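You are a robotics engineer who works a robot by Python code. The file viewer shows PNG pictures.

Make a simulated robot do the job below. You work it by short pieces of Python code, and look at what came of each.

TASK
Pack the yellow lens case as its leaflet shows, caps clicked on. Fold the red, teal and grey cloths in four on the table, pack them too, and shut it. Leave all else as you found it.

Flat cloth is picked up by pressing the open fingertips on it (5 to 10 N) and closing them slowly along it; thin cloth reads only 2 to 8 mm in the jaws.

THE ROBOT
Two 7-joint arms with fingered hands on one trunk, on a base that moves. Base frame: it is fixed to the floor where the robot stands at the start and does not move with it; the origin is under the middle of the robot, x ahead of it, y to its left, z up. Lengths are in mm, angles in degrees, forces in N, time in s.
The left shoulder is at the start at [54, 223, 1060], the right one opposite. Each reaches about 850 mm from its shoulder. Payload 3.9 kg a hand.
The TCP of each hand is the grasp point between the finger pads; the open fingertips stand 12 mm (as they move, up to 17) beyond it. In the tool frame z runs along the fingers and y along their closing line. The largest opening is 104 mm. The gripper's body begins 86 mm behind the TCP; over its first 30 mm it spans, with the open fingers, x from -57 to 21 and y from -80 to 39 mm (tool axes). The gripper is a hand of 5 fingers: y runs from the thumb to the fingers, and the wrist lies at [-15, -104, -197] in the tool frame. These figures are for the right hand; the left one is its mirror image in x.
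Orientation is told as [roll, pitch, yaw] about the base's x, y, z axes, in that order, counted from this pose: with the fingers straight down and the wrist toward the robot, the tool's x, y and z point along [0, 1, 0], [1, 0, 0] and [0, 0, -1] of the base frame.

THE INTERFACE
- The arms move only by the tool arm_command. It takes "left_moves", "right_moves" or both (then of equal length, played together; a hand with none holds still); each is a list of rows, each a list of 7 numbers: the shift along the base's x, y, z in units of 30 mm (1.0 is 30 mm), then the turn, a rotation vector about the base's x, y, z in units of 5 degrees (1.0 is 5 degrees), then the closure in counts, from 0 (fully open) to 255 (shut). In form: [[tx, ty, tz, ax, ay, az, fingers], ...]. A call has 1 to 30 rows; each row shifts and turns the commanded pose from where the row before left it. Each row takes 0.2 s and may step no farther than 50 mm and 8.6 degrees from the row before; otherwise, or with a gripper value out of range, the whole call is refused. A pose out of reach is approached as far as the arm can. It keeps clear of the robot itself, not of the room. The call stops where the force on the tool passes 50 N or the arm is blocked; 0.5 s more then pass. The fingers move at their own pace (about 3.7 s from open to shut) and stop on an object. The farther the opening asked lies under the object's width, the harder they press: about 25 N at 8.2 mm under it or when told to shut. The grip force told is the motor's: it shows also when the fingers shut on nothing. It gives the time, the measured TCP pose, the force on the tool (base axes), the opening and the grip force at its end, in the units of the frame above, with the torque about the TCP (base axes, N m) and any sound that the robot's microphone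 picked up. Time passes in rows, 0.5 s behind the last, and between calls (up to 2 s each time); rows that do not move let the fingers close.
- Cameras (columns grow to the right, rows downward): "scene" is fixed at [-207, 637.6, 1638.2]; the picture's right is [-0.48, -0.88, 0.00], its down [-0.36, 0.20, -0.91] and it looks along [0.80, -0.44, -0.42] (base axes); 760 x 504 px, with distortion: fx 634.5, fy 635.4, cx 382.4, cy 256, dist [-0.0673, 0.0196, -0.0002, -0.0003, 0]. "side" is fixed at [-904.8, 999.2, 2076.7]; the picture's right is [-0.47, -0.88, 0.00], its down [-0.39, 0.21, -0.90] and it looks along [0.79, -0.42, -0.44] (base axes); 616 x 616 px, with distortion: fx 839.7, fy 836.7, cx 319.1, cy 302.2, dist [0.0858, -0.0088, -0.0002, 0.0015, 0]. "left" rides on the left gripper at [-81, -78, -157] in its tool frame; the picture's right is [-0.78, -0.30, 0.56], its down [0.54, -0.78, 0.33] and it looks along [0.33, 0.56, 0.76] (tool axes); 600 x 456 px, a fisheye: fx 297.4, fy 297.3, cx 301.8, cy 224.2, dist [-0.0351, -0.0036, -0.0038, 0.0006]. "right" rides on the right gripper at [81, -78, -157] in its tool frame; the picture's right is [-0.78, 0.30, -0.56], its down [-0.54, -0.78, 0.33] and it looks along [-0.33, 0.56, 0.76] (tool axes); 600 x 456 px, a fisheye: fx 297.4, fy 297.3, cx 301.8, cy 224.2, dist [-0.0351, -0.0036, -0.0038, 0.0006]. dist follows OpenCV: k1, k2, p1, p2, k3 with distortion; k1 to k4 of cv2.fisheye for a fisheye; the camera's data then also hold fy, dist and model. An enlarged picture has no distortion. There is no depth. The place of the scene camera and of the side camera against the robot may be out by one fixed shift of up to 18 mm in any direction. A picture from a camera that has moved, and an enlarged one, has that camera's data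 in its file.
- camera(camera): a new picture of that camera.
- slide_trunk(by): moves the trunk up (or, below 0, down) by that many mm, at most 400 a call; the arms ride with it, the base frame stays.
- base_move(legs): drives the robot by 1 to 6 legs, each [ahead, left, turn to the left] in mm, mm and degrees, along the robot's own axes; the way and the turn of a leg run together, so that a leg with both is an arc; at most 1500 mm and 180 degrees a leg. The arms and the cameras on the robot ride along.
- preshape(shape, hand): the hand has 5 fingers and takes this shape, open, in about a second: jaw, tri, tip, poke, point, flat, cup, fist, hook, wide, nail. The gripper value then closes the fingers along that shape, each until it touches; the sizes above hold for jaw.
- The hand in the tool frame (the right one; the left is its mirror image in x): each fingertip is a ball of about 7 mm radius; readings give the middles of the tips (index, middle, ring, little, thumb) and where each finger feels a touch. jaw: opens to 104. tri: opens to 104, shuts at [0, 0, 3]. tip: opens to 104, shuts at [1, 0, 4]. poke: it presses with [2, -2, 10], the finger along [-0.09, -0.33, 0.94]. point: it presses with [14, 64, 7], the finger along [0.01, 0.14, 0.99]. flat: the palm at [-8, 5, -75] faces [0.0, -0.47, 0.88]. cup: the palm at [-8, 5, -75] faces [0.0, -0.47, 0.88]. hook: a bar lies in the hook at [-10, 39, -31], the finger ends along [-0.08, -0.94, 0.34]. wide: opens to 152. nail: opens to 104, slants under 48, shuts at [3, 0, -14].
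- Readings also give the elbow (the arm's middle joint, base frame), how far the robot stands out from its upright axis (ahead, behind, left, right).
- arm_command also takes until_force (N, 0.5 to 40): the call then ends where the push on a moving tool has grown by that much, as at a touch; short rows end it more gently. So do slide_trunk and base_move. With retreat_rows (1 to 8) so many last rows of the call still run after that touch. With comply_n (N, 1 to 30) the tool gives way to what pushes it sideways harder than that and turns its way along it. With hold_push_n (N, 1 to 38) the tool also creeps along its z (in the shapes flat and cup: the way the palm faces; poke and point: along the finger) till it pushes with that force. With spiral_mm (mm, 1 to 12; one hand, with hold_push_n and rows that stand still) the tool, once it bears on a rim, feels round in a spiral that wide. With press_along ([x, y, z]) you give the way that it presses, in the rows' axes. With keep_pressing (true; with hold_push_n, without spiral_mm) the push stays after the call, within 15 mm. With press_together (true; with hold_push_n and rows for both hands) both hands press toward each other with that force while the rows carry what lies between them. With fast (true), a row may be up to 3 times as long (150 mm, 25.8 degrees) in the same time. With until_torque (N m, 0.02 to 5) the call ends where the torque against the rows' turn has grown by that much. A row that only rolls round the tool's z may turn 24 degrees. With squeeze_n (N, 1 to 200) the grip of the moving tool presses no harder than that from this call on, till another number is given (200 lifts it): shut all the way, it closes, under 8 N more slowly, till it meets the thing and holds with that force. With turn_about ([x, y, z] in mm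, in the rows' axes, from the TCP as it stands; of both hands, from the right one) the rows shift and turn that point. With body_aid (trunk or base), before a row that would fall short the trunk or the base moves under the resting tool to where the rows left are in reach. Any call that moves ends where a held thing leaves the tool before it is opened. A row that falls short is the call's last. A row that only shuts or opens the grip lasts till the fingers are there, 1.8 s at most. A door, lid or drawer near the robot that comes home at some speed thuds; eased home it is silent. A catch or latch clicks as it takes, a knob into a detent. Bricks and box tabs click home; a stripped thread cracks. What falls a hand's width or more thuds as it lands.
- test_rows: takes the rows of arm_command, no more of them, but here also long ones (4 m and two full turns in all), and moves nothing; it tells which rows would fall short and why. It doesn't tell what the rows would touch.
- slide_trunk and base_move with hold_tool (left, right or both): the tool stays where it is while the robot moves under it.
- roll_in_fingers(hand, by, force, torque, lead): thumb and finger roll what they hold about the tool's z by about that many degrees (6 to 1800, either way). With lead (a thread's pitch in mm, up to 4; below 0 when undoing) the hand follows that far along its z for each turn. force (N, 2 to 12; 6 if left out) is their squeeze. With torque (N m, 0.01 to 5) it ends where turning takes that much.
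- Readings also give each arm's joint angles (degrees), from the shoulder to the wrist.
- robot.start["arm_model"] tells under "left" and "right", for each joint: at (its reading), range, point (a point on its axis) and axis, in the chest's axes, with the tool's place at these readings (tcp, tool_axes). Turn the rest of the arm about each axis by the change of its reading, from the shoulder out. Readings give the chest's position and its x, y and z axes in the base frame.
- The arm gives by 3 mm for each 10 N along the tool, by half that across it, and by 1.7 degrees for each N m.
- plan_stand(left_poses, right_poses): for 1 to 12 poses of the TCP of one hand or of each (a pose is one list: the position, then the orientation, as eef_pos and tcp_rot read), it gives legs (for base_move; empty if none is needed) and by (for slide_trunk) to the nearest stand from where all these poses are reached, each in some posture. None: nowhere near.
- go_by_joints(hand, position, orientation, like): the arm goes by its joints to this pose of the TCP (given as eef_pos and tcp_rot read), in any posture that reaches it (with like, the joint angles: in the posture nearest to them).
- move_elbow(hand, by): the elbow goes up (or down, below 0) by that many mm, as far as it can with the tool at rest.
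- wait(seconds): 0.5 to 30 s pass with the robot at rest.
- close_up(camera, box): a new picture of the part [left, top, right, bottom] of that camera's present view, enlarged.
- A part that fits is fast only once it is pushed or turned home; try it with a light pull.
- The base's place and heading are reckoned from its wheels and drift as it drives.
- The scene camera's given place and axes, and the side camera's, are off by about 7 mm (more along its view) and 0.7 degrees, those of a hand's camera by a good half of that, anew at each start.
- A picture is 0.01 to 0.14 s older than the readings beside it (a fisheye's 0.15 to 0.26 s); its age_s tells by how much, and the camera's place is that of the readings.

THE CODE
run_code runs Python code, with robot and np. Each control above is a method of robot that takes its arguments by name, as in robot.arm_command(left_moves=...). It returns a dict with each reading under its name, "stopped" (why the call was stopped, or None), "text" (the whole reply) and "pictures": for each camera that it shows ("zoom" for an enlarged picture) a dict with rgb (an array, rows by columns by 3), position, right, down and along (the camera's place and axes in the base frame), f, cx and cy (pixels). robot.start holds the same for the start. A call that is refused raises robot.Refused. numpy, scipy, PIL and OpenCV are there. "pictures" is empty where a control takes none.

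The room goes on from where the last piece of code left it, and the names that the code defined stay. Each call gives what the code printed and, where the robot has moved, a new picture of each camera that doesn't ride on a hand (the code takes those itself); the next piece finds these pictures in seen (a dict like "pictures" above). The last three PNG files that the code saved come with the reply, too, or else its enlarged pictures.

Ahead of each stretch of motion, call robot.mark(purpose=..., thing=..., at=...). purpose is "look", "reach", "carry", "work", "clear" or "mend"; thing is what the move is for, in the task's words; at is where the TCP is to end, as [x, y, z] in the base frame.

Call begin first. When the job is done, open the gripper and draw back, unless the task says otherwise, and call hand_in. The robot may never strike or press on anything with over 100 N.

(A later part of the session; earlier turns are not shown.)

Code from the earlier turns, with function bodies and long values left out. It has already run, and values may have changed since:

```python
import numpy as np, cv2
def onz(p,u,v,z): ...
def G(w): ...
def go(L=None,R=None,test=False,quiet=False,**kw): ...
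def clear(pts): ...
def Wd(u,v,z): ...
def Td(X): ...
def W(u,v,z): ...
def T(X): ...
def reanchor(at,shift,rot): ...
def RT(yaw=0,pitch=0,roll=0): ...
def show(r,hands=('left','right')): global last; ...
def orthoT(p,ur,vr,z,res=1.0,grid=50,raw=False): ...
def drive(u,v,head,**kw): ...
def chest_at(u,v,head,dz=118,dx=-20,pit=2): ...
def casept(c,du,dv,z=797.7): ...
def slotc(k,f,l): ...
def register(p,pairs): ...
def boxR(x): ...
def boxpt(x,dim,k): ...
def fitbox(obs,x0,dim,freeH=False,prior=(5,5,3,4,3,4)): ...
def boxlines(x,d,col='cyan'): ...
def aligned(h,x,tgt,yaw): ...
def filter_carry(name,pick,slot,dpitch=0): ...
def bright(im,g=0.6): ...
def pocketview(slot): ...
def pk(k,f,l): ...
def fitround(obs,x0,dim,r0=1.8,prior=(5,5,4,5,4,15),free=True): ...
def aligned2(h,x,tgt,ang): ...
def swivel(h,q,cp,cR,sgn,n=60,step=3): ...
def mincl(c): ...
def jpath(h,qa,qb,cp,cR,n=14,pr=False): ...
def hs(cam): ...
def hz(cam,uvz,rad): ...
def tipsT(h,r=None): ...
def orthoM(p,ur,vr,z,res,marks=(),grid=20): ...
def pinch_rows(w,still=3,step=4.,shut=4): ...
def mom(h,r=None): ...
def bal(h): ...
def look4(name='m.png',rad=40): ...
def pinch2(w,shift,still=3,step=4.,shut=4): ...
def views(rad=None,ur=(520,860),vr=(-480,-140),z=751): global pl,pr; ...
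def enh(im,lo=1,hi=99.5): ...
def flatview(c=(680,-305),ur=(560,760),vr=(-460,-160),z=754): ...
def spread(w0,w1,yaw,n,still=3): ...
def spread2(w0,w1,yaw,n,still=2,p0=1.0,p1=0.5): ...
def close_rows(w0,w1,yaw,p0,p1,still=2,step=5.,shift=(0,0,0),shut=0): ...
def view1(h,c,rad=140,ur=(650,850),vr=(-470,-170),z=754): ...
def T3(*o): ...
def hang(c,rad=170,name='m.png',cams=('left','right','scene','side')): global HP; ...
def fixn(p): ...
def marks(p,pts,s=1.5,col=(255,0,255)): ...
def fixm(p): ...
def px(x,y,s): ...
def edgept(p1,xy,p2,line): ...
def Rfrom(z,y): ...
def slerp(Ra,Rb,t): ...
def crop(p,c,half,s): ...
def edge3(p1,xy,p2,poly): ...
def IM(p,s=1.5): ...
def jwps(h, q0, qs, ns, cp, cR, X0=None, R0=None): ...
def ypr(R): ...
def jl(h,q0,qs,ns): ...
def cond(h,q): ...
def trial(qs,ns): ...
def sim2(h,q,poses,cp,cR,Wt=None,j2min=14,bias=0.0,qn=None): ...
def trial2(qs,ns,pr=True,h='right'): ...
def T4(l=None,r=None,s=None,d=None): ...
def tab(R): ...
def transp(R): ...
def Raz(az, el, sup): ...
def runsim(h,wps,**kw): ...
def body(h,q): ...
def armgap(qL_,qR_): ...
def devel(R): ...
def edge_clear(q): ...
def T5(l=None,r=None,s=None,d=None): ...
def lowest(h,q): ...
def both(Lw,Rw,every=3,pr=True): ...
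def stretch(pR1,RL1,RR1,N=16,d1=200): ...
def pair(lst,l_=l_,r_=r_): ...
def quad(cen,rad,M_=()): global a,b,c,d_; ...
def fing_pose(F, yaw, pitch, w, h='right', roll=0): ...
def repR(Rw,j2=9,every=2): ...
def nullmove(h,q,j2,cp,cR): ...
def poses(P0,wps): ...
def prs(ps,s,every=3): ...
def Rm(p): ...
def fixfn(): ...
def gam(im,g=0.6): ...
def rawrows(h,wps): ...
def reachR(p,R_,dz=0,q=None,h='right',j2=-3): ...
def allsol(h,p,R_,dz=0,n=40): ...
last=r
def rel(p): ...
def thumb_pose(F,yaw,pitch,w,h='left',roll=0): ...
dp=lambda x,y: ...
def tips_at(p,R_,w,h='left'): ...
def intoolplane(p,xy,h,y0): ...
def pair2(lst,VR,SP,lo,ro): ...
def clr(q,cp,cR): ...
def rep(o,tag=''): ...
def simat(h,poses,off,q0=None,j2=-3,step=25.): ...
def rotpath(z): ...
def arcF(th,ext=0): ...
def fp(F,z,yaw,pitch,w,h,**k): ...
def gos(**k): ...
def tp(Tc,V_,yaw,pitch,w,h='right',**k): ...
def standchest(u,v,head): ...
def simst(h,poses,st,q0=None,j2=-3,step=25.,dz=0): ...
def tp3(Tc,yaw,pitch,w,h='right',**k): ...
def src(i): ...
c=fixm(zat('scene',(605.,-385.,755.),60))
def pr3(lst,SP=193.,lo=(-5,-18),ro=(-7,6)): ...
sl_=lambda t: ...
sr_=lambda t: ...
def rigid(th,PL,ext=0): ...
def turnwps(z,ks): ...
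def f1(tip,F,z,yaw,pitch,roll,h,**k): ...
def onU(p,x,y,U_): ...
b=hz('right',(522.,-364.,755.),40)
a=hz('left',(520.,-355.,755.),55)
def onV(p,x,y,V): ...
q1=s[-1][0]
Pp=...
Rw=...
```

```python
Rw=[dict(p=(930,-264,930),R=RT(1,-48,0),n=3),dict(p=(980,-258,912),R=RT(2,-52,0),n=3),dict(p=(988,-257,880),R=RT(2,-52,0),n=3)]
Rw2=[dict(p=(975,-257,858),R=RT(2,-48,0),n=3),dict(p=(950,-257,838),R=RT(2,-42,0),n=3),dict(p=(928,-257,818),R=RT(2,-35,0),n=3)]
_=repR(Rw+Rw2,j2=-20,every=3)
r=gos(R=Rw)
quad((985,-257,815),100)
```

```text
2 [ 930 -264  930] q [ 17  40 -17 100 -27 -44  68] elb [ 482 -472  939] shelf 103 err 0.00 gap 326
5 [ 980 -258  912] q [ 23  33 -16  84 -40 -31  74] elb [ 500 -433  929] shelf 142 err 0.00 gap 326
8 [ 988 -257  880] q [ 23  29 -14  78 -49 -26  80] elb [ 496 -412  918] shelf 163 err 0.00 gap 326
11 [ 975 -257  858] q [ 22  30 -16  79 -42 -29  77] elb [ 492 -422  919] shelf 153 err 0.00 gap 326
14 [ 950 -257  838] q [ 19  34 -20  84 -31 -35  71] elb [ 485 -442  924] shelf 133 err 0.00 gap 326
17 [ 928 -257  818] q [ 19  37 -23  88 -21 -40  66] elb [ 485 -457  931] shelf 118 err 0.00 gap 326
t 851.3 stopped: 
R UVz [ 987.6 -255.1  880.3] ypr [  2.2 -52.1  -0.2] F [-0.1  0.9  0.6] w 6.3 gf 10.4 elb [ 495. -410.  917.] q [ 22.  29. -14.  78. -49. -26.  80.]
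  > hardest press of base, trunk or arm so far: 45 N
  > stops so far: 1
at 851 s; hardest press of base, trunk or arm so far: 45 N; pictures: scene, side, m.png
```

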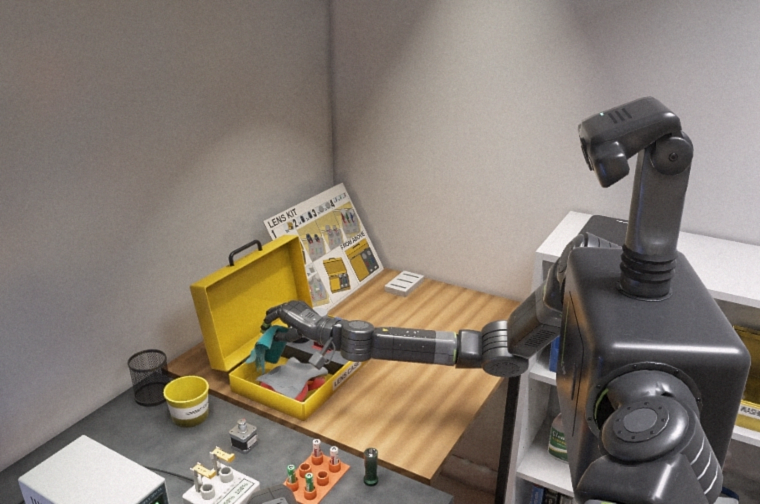

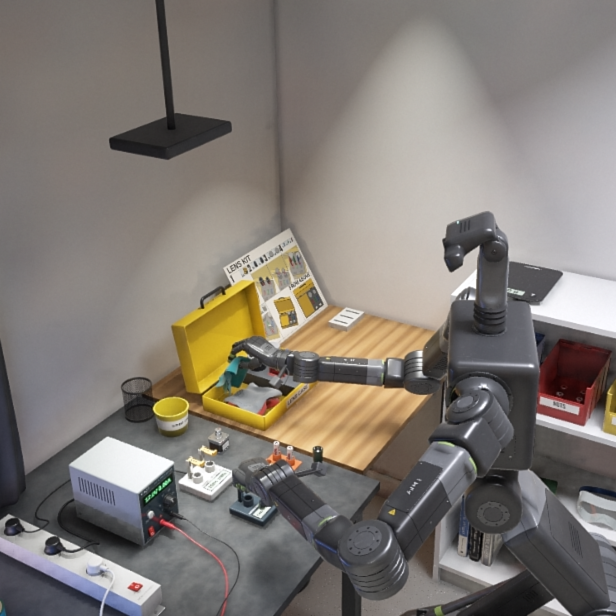

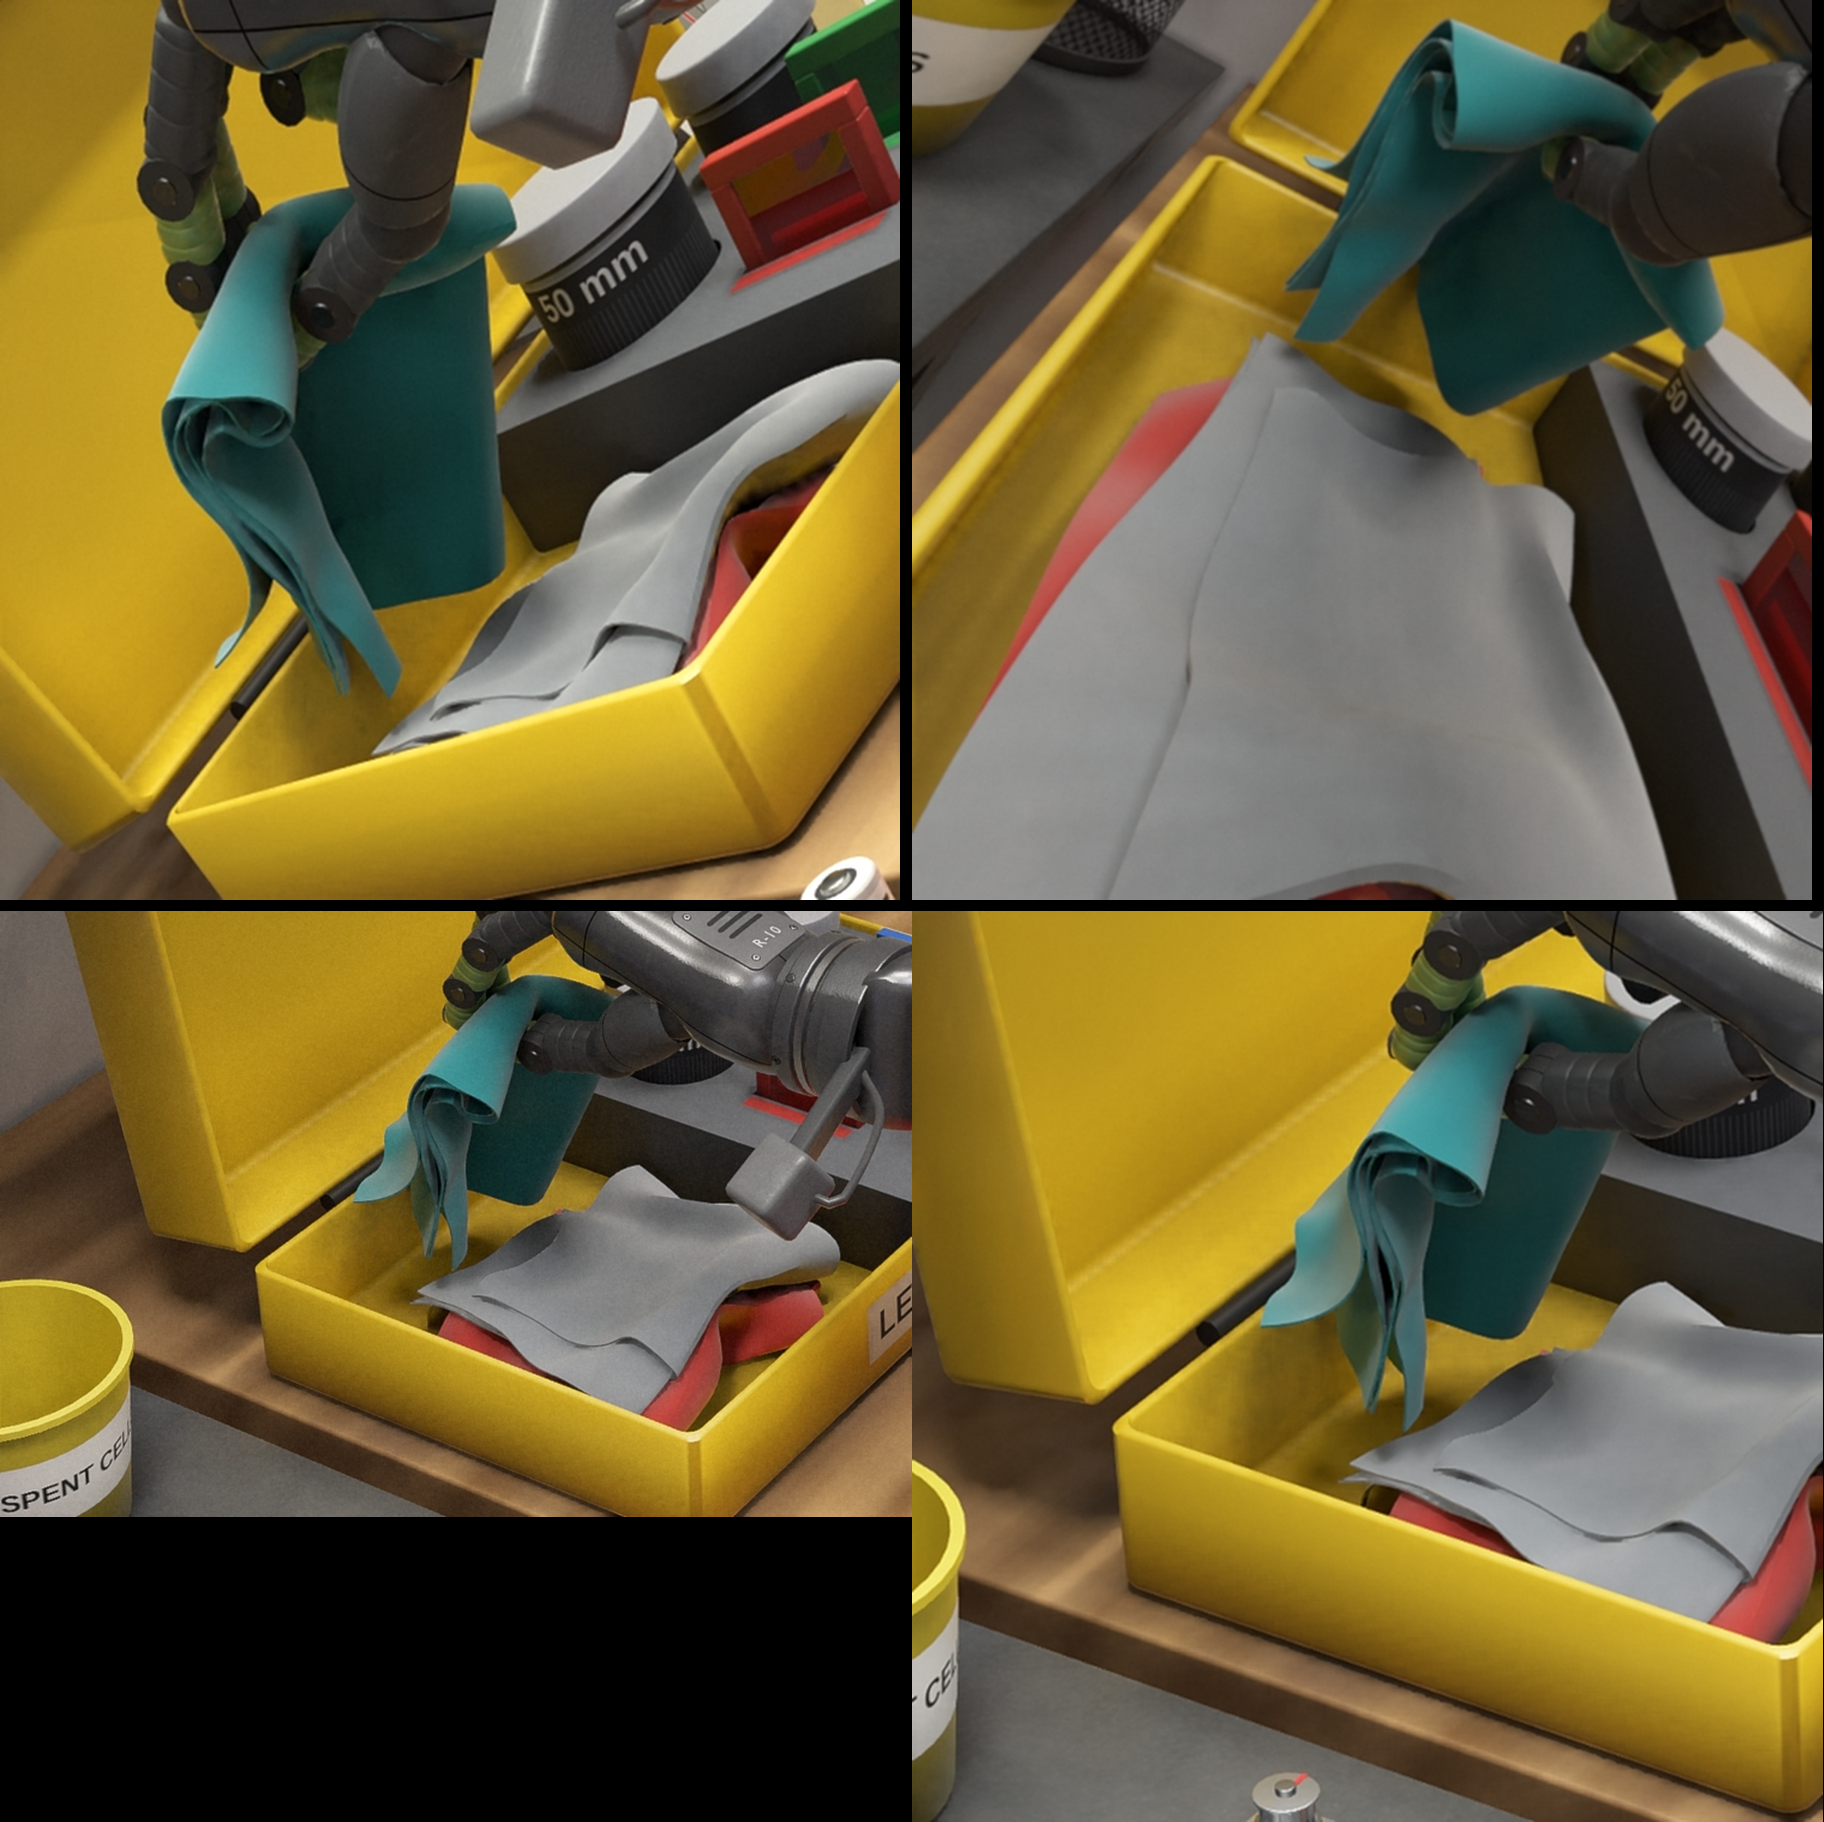

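```python
print('left corner',T5(l=(391,697),r=(1297,340)),T5(l=(391,697),r=(1297,340),s=(459,1268),d=(1408,1430)))
print('inner corner',T5(l=(346,694),r=(1287,287)))
print('curl',T5(l=(216,667),r=(1304,160)))
print('right corner',T5(l=(497,580),r=(1470,413)),T5(l=(497,580),r=(1470,413),s=(535,1203),d=(1512,1337)))
print('grey FL',T5(l=(373,753),r=(1264,333)),'grey FR',T5(l=(630,474),r=(1560,492)))
print('fold left',T5(l=(280,445),r=(1455,150)),'fold right',T5(l=(513,228),r=(1705,345)))
print(tipsT('right')[[0,1,4]])
```

```text
left corner (array([ 988.9, -219.8,  790.5]), [0.6, 0.6]) (array([ 982.1, -216.5,  791.3]), [2.8, 3.6, 3.2, 3.6])
inner corner (array([ 991.7, -209.3,  801.3]), [0.0, 0.0])
curl (array([1012.7, -194.3,  827.9]), [0.5, 0.5])
right corner (array([1008.5, -289.8,  777.6]), [1.3, 1.3]) (array([ 995.3, -279.3,  781.4]), [2.9, 5.8, 3.2, 4.5])
grey FL (array([1000.9, -213. ,  779.5]), [0.3, 0.3]) grey FR (array([ 987.2, -327.2,  776.3]), [2.6, 2.6])
fold left (array([ 975.6, -222.5,  864.7]), [0.5, 0.5]) fold right (array([ 981.6, -331. ,  849.2]), [0.8, 0.8])
[[ 996.1 -246.4  885.4]
 [ 994.3 -263.5  885. ]
 [ 984.2 -253.7  875.4]]
at 851 s; hardest press of base, trunk or arm so far: 45 N; pictures: none, as the robot has not moved
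```

```python
Rw2=[dict(p=(1002,-255,864),R=RT(2,-52,0),n=2),dict(p=(984,-254,850),R=RT(2,-48,0),n=2),dict(p=(958,-254,836),R=RT(2,-42,0),n=3),dict(p=(932,-254,820),R=RT(2,-33,0),n=3)]
r=gos(R=Rw2)
quad((950,-257,800),100)
```

```text
t 853.8 stopped: 
R UVz [ 931.1 -252.2  819.7] ypr [  1.9 -32.8  -0. ] F [-0.1  0.9  1. ] w 6.3 gf 9.7 elb [ 491. -453.  934.] q [ 20.  37. -23.  88. -16. -42.  63.]
  > hardest press of base, trunk or arm so far: 45 N
  > stops so far: 1
at 854 s; hardest press of base, trunk or arm so far: 45 N; pictures: scene, side, m.png
```

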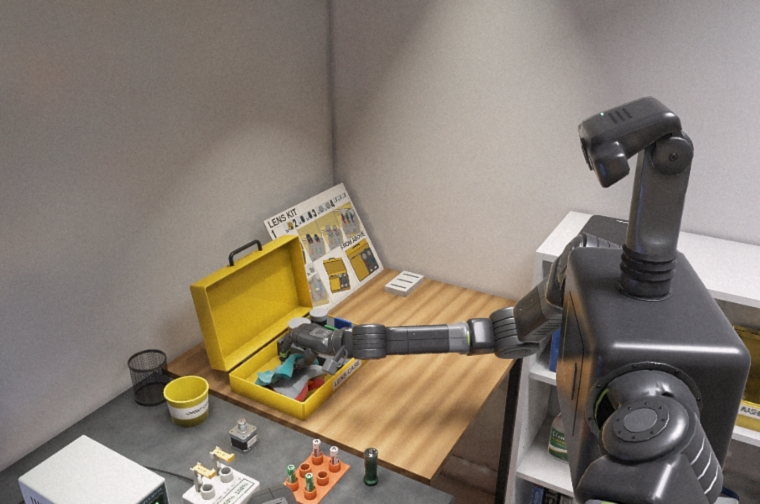

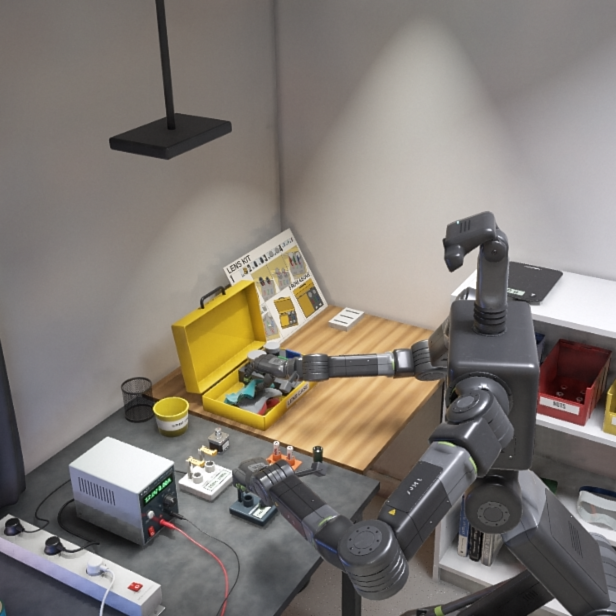

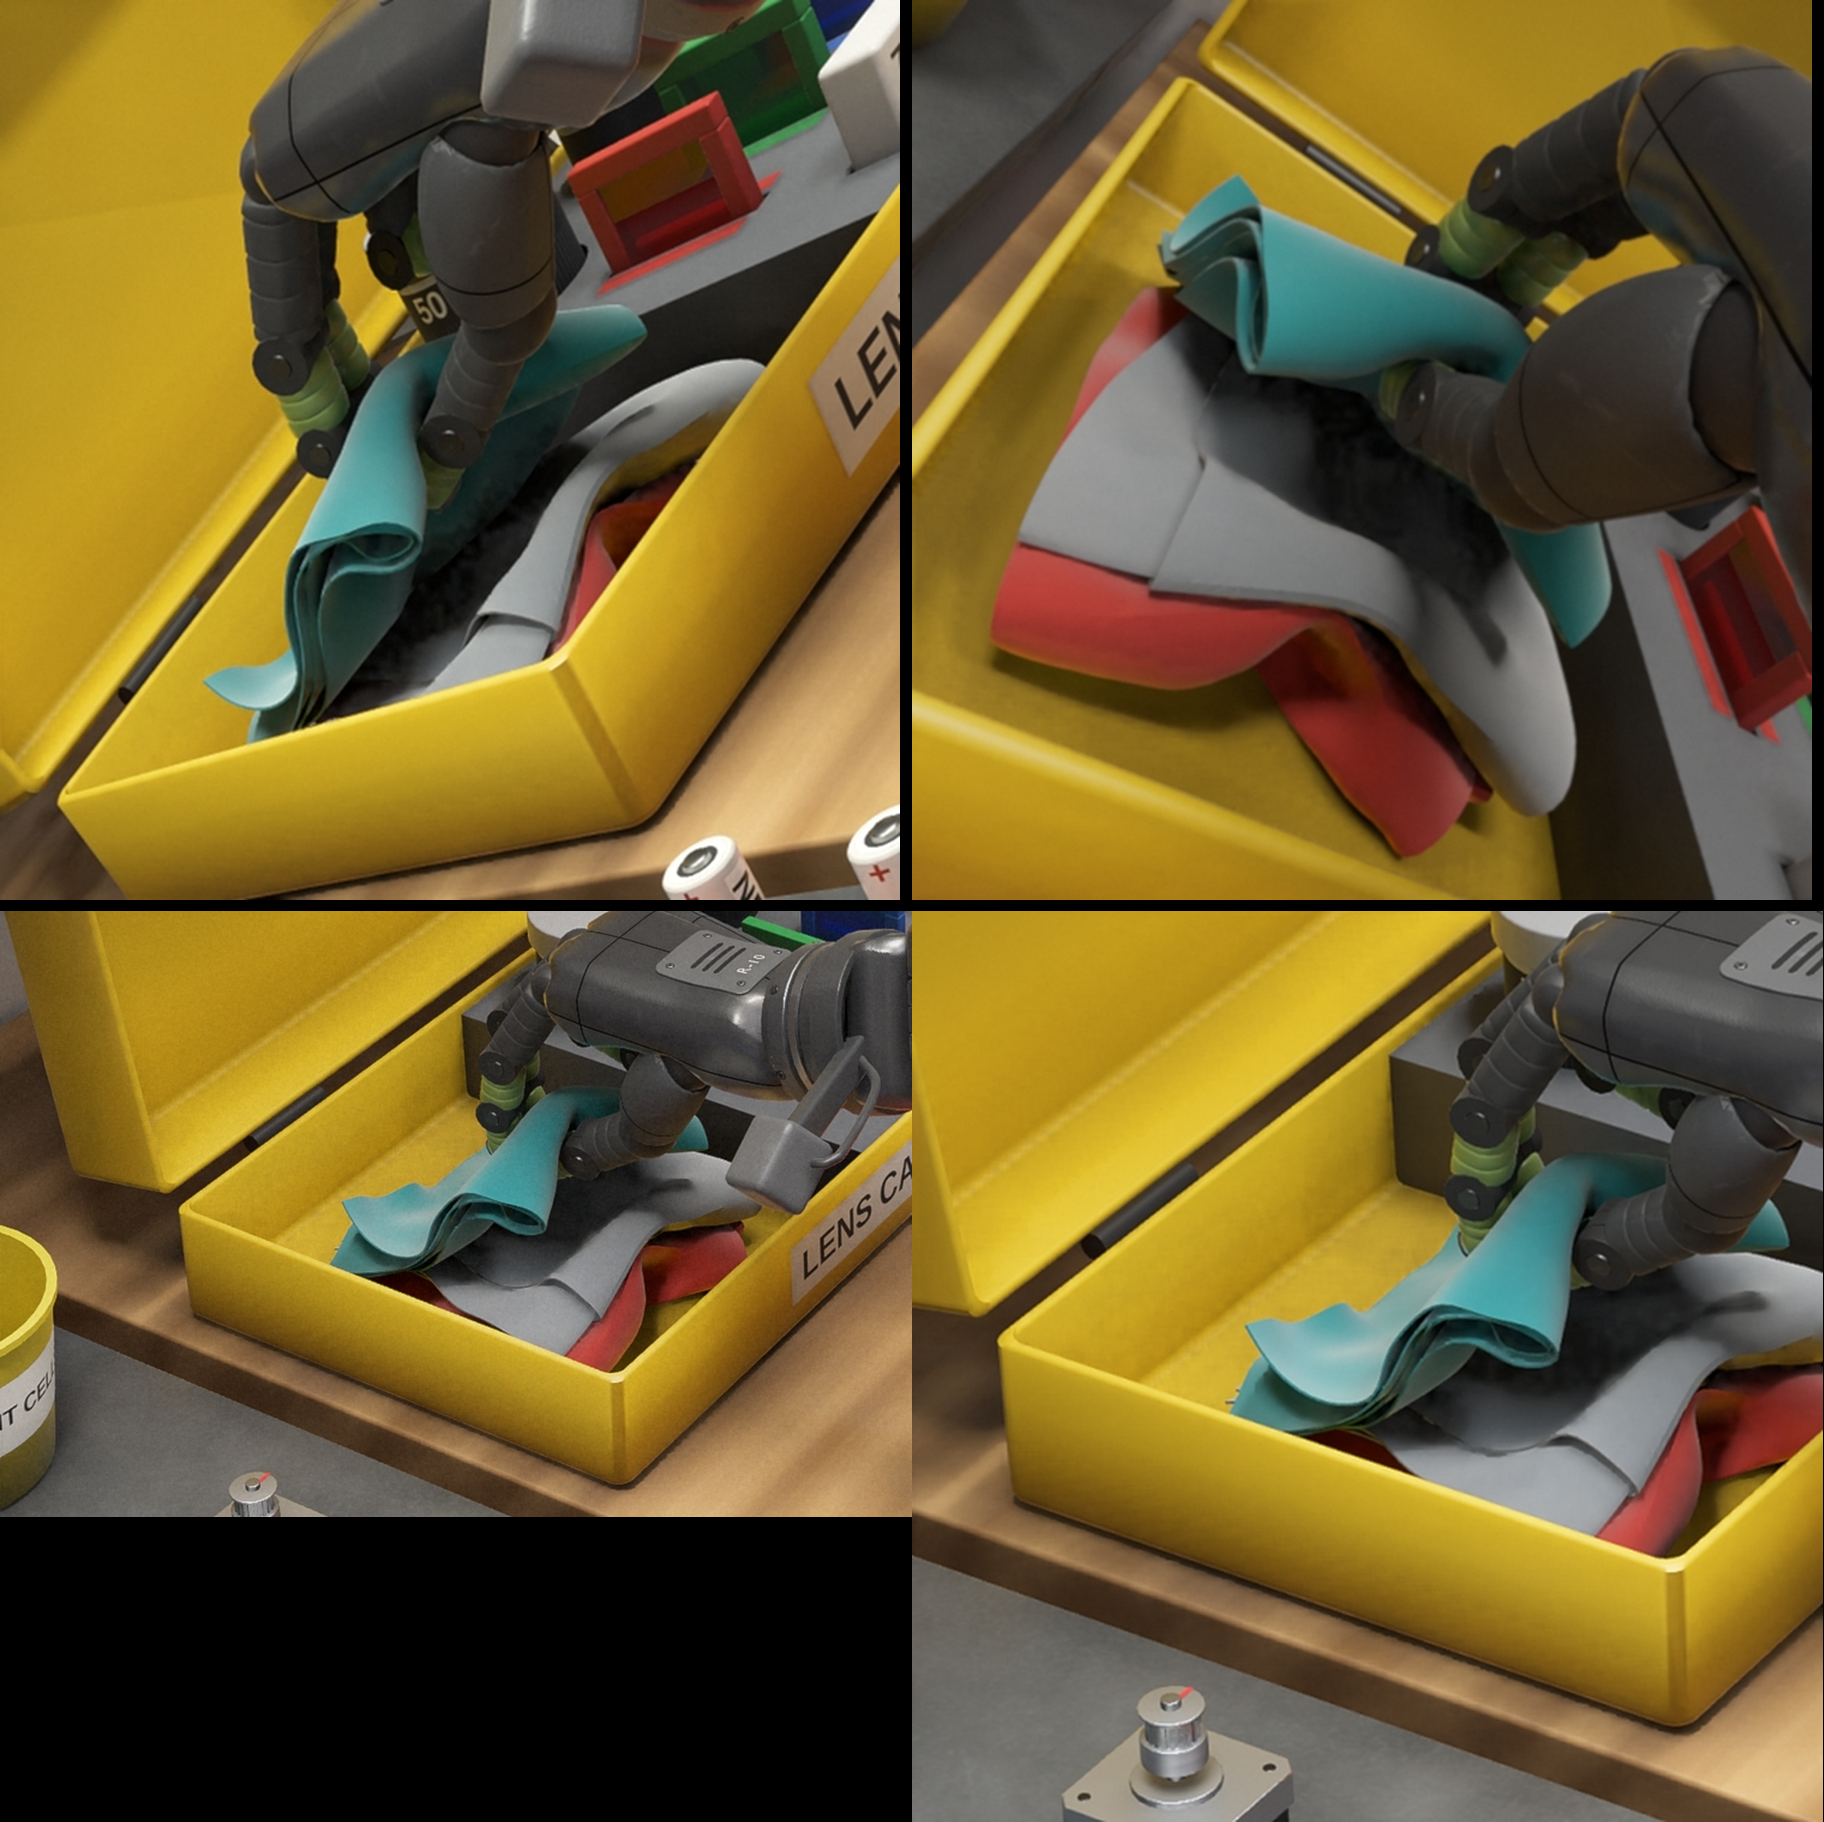

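```python
Rw=[dict(p=(921,-252,809),R=RT(2,-30,0),n=3)]
r=gos(R=Rw)
Rw=[dict(d=(-2,0,3),n=3,g=G(22)),dict(p=(900,-252,820),g=G(26),n=3),dict(p=(876,-254,842),g=G(30),n=3),dict(p=(872,-262,880),R=RT(0,-32,0),g=G(34),n=2)]
robot.mark(purpose='clear',thing='teal cloth',at=[float(x) for x in W(*Rw[-1]['p'])])
r=go(R=Rw)
print(edge_clear(np.array(last['right_joint angles'])))
quad((940,-257,795),100)
```

```text
t 854.9 stopped: 
R UVz [ 920.4 -250.6  808.9] ypr [  1.9 -30.1  -0.1] F [-0.4  0.8  1. ] w 6.3 gf 10.0 elb [ 491. -457.  937.] q [ 20.  38. -25.  89. -14. -44.  63.]
  > hardest press of base, trunk or arm so far: 45 N
  > stops so far: 1
t 857.9 stopped: 
R UVz [ 870.8 -260.5  880. ] ypr [  0.  -31.7  -0.1] F [-0.4  0.8  0.7] w 33.6 gf 0.0 elb [ 473. -495.  952.] q [ 14.  44. -21. 109. -10. -58.  62.]
  > hardest press of base, trunk or arm so far: 45 N
  > stops so far: 1
78
at 858 s; hardest press of base, trunk or arm so far: 45 N; pictures: scene, side, m.png
```

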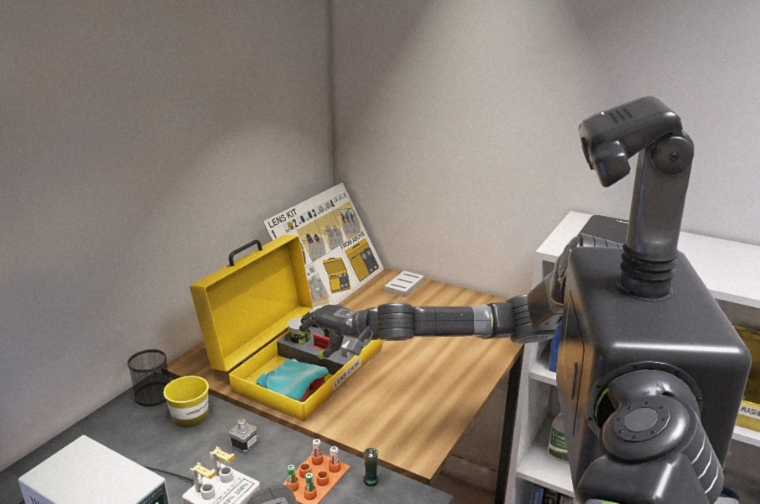

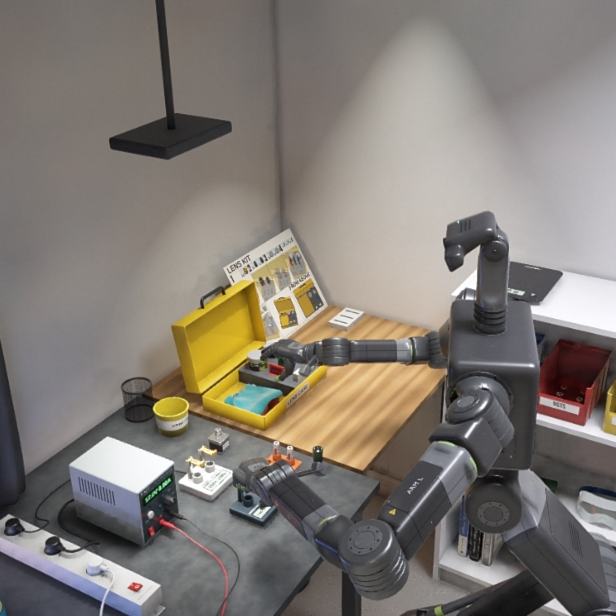

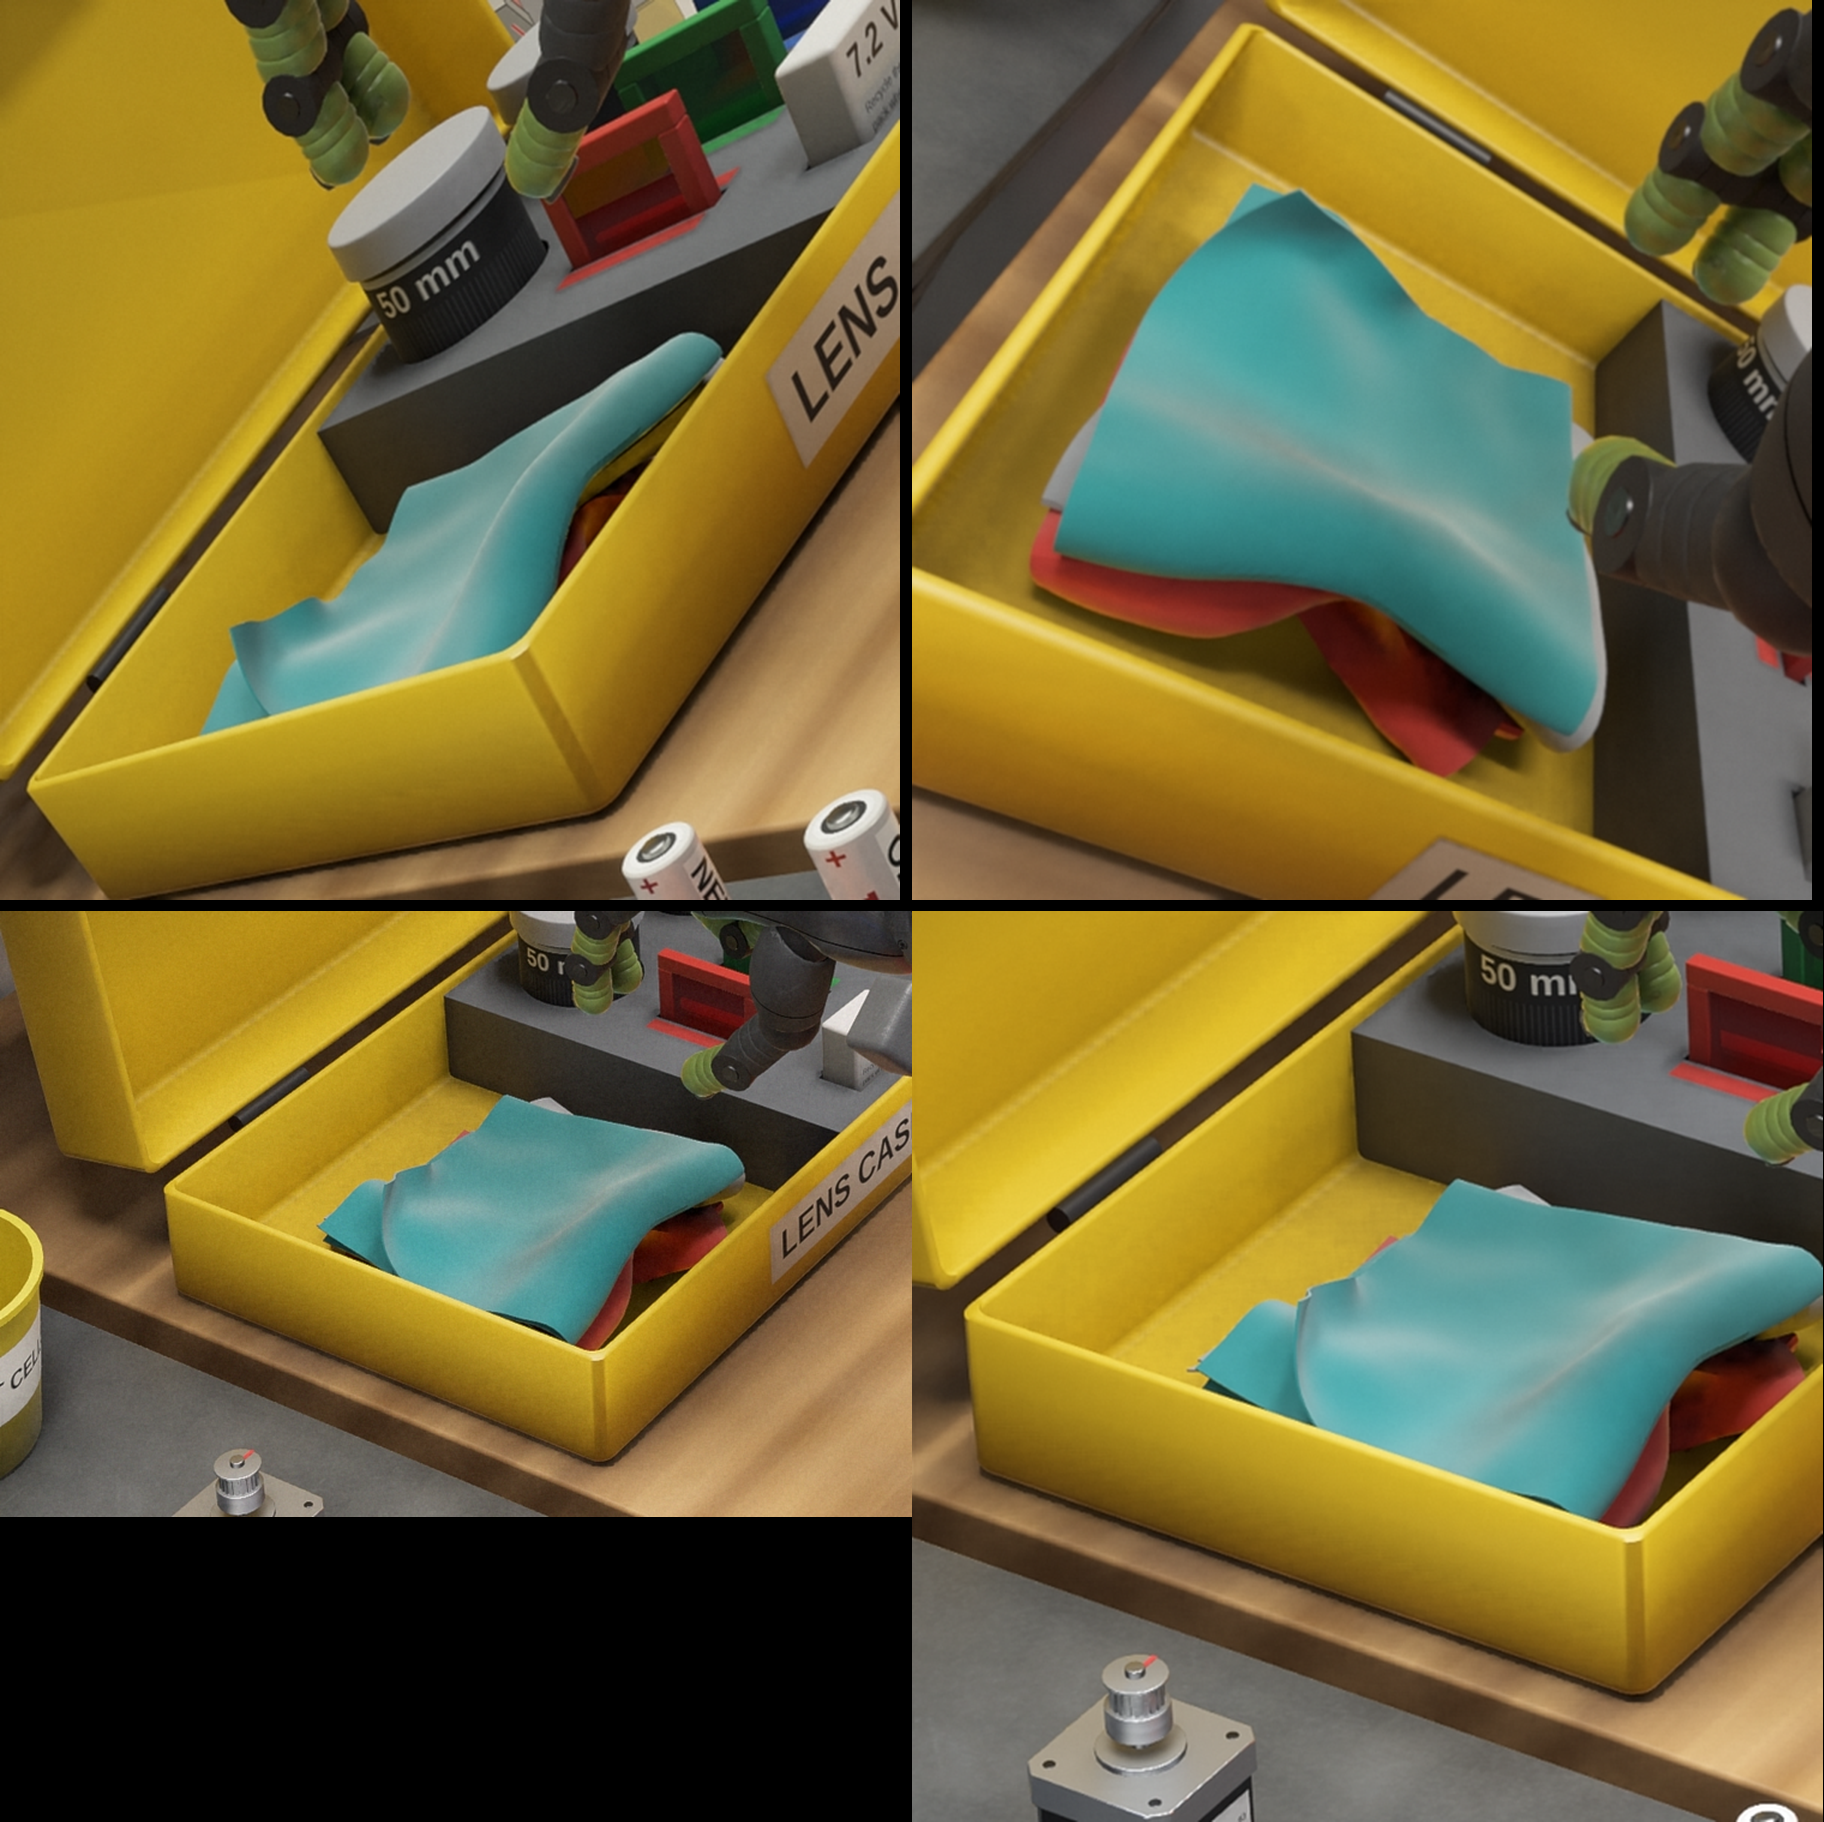

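```python
print('teal far right',T5(l=(408,488),r=(1569,384)),T5(l=(408,488),r=(1569,384),s=(503,1095),d=(1458,1180)))
print('teal far left',T5(l=(201,734),r=(1254,184)),'curl',T5(l=(231,628),r=(1302,191)))
print('teal near right',T5(l=(722,355),r=(1575,735)),'near left',T5(r=(1056,551),s=(572,1343)))
print('arch top',T5(l=(578,503),r=(1345,597)),T5(l=(578,503),r=(1345,597),s=(640,1240),d=(1678,1390)))
print('hinge pin left end',T5(l=(93,683),r=(1388,96)),'right end',T5(l=(165,592),r=(1488,158)))
import shutil; shutil.copy('m.png','g.png')
quad((1110,-336,1000),110)
```

```text
teal far right (array([ 990.7, -309.9,  781.9]), [0.2, 0.2]) (array([ 982.8, -304.3,  783.9]), [1.4, 3.8, 1.7, 3.0])
teal far left (array([ 990.6, -197.2,  787. ]), [0.3, 0.3]) curl (array([ 963.7, -205.8,  811. ]), [0.3, 0.3])
teal near right (array([ 875.7, -315.2,  783.2]), [0.1, 0.1]) near left (array([ 868.4, -199.3,  776.2]), [2.9, 2.9])
arch top (array([ 878.5, -251.6,  789.7]), [0.5, 0.5]) (array([ 874.6, -249.4,  788.5]), [3.4, 3.8, 3.0, 4.7])
hinge pin left end (array([1052.8, -219.1,  800.8]), [0.0, 0.0]) right end (array([1048.8, -257.7,  802.8]), [0.7, 0.7])
at 858 s; hardest press of base, trunk or arm so far: 45 N; pictures: g.png, m.png
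```

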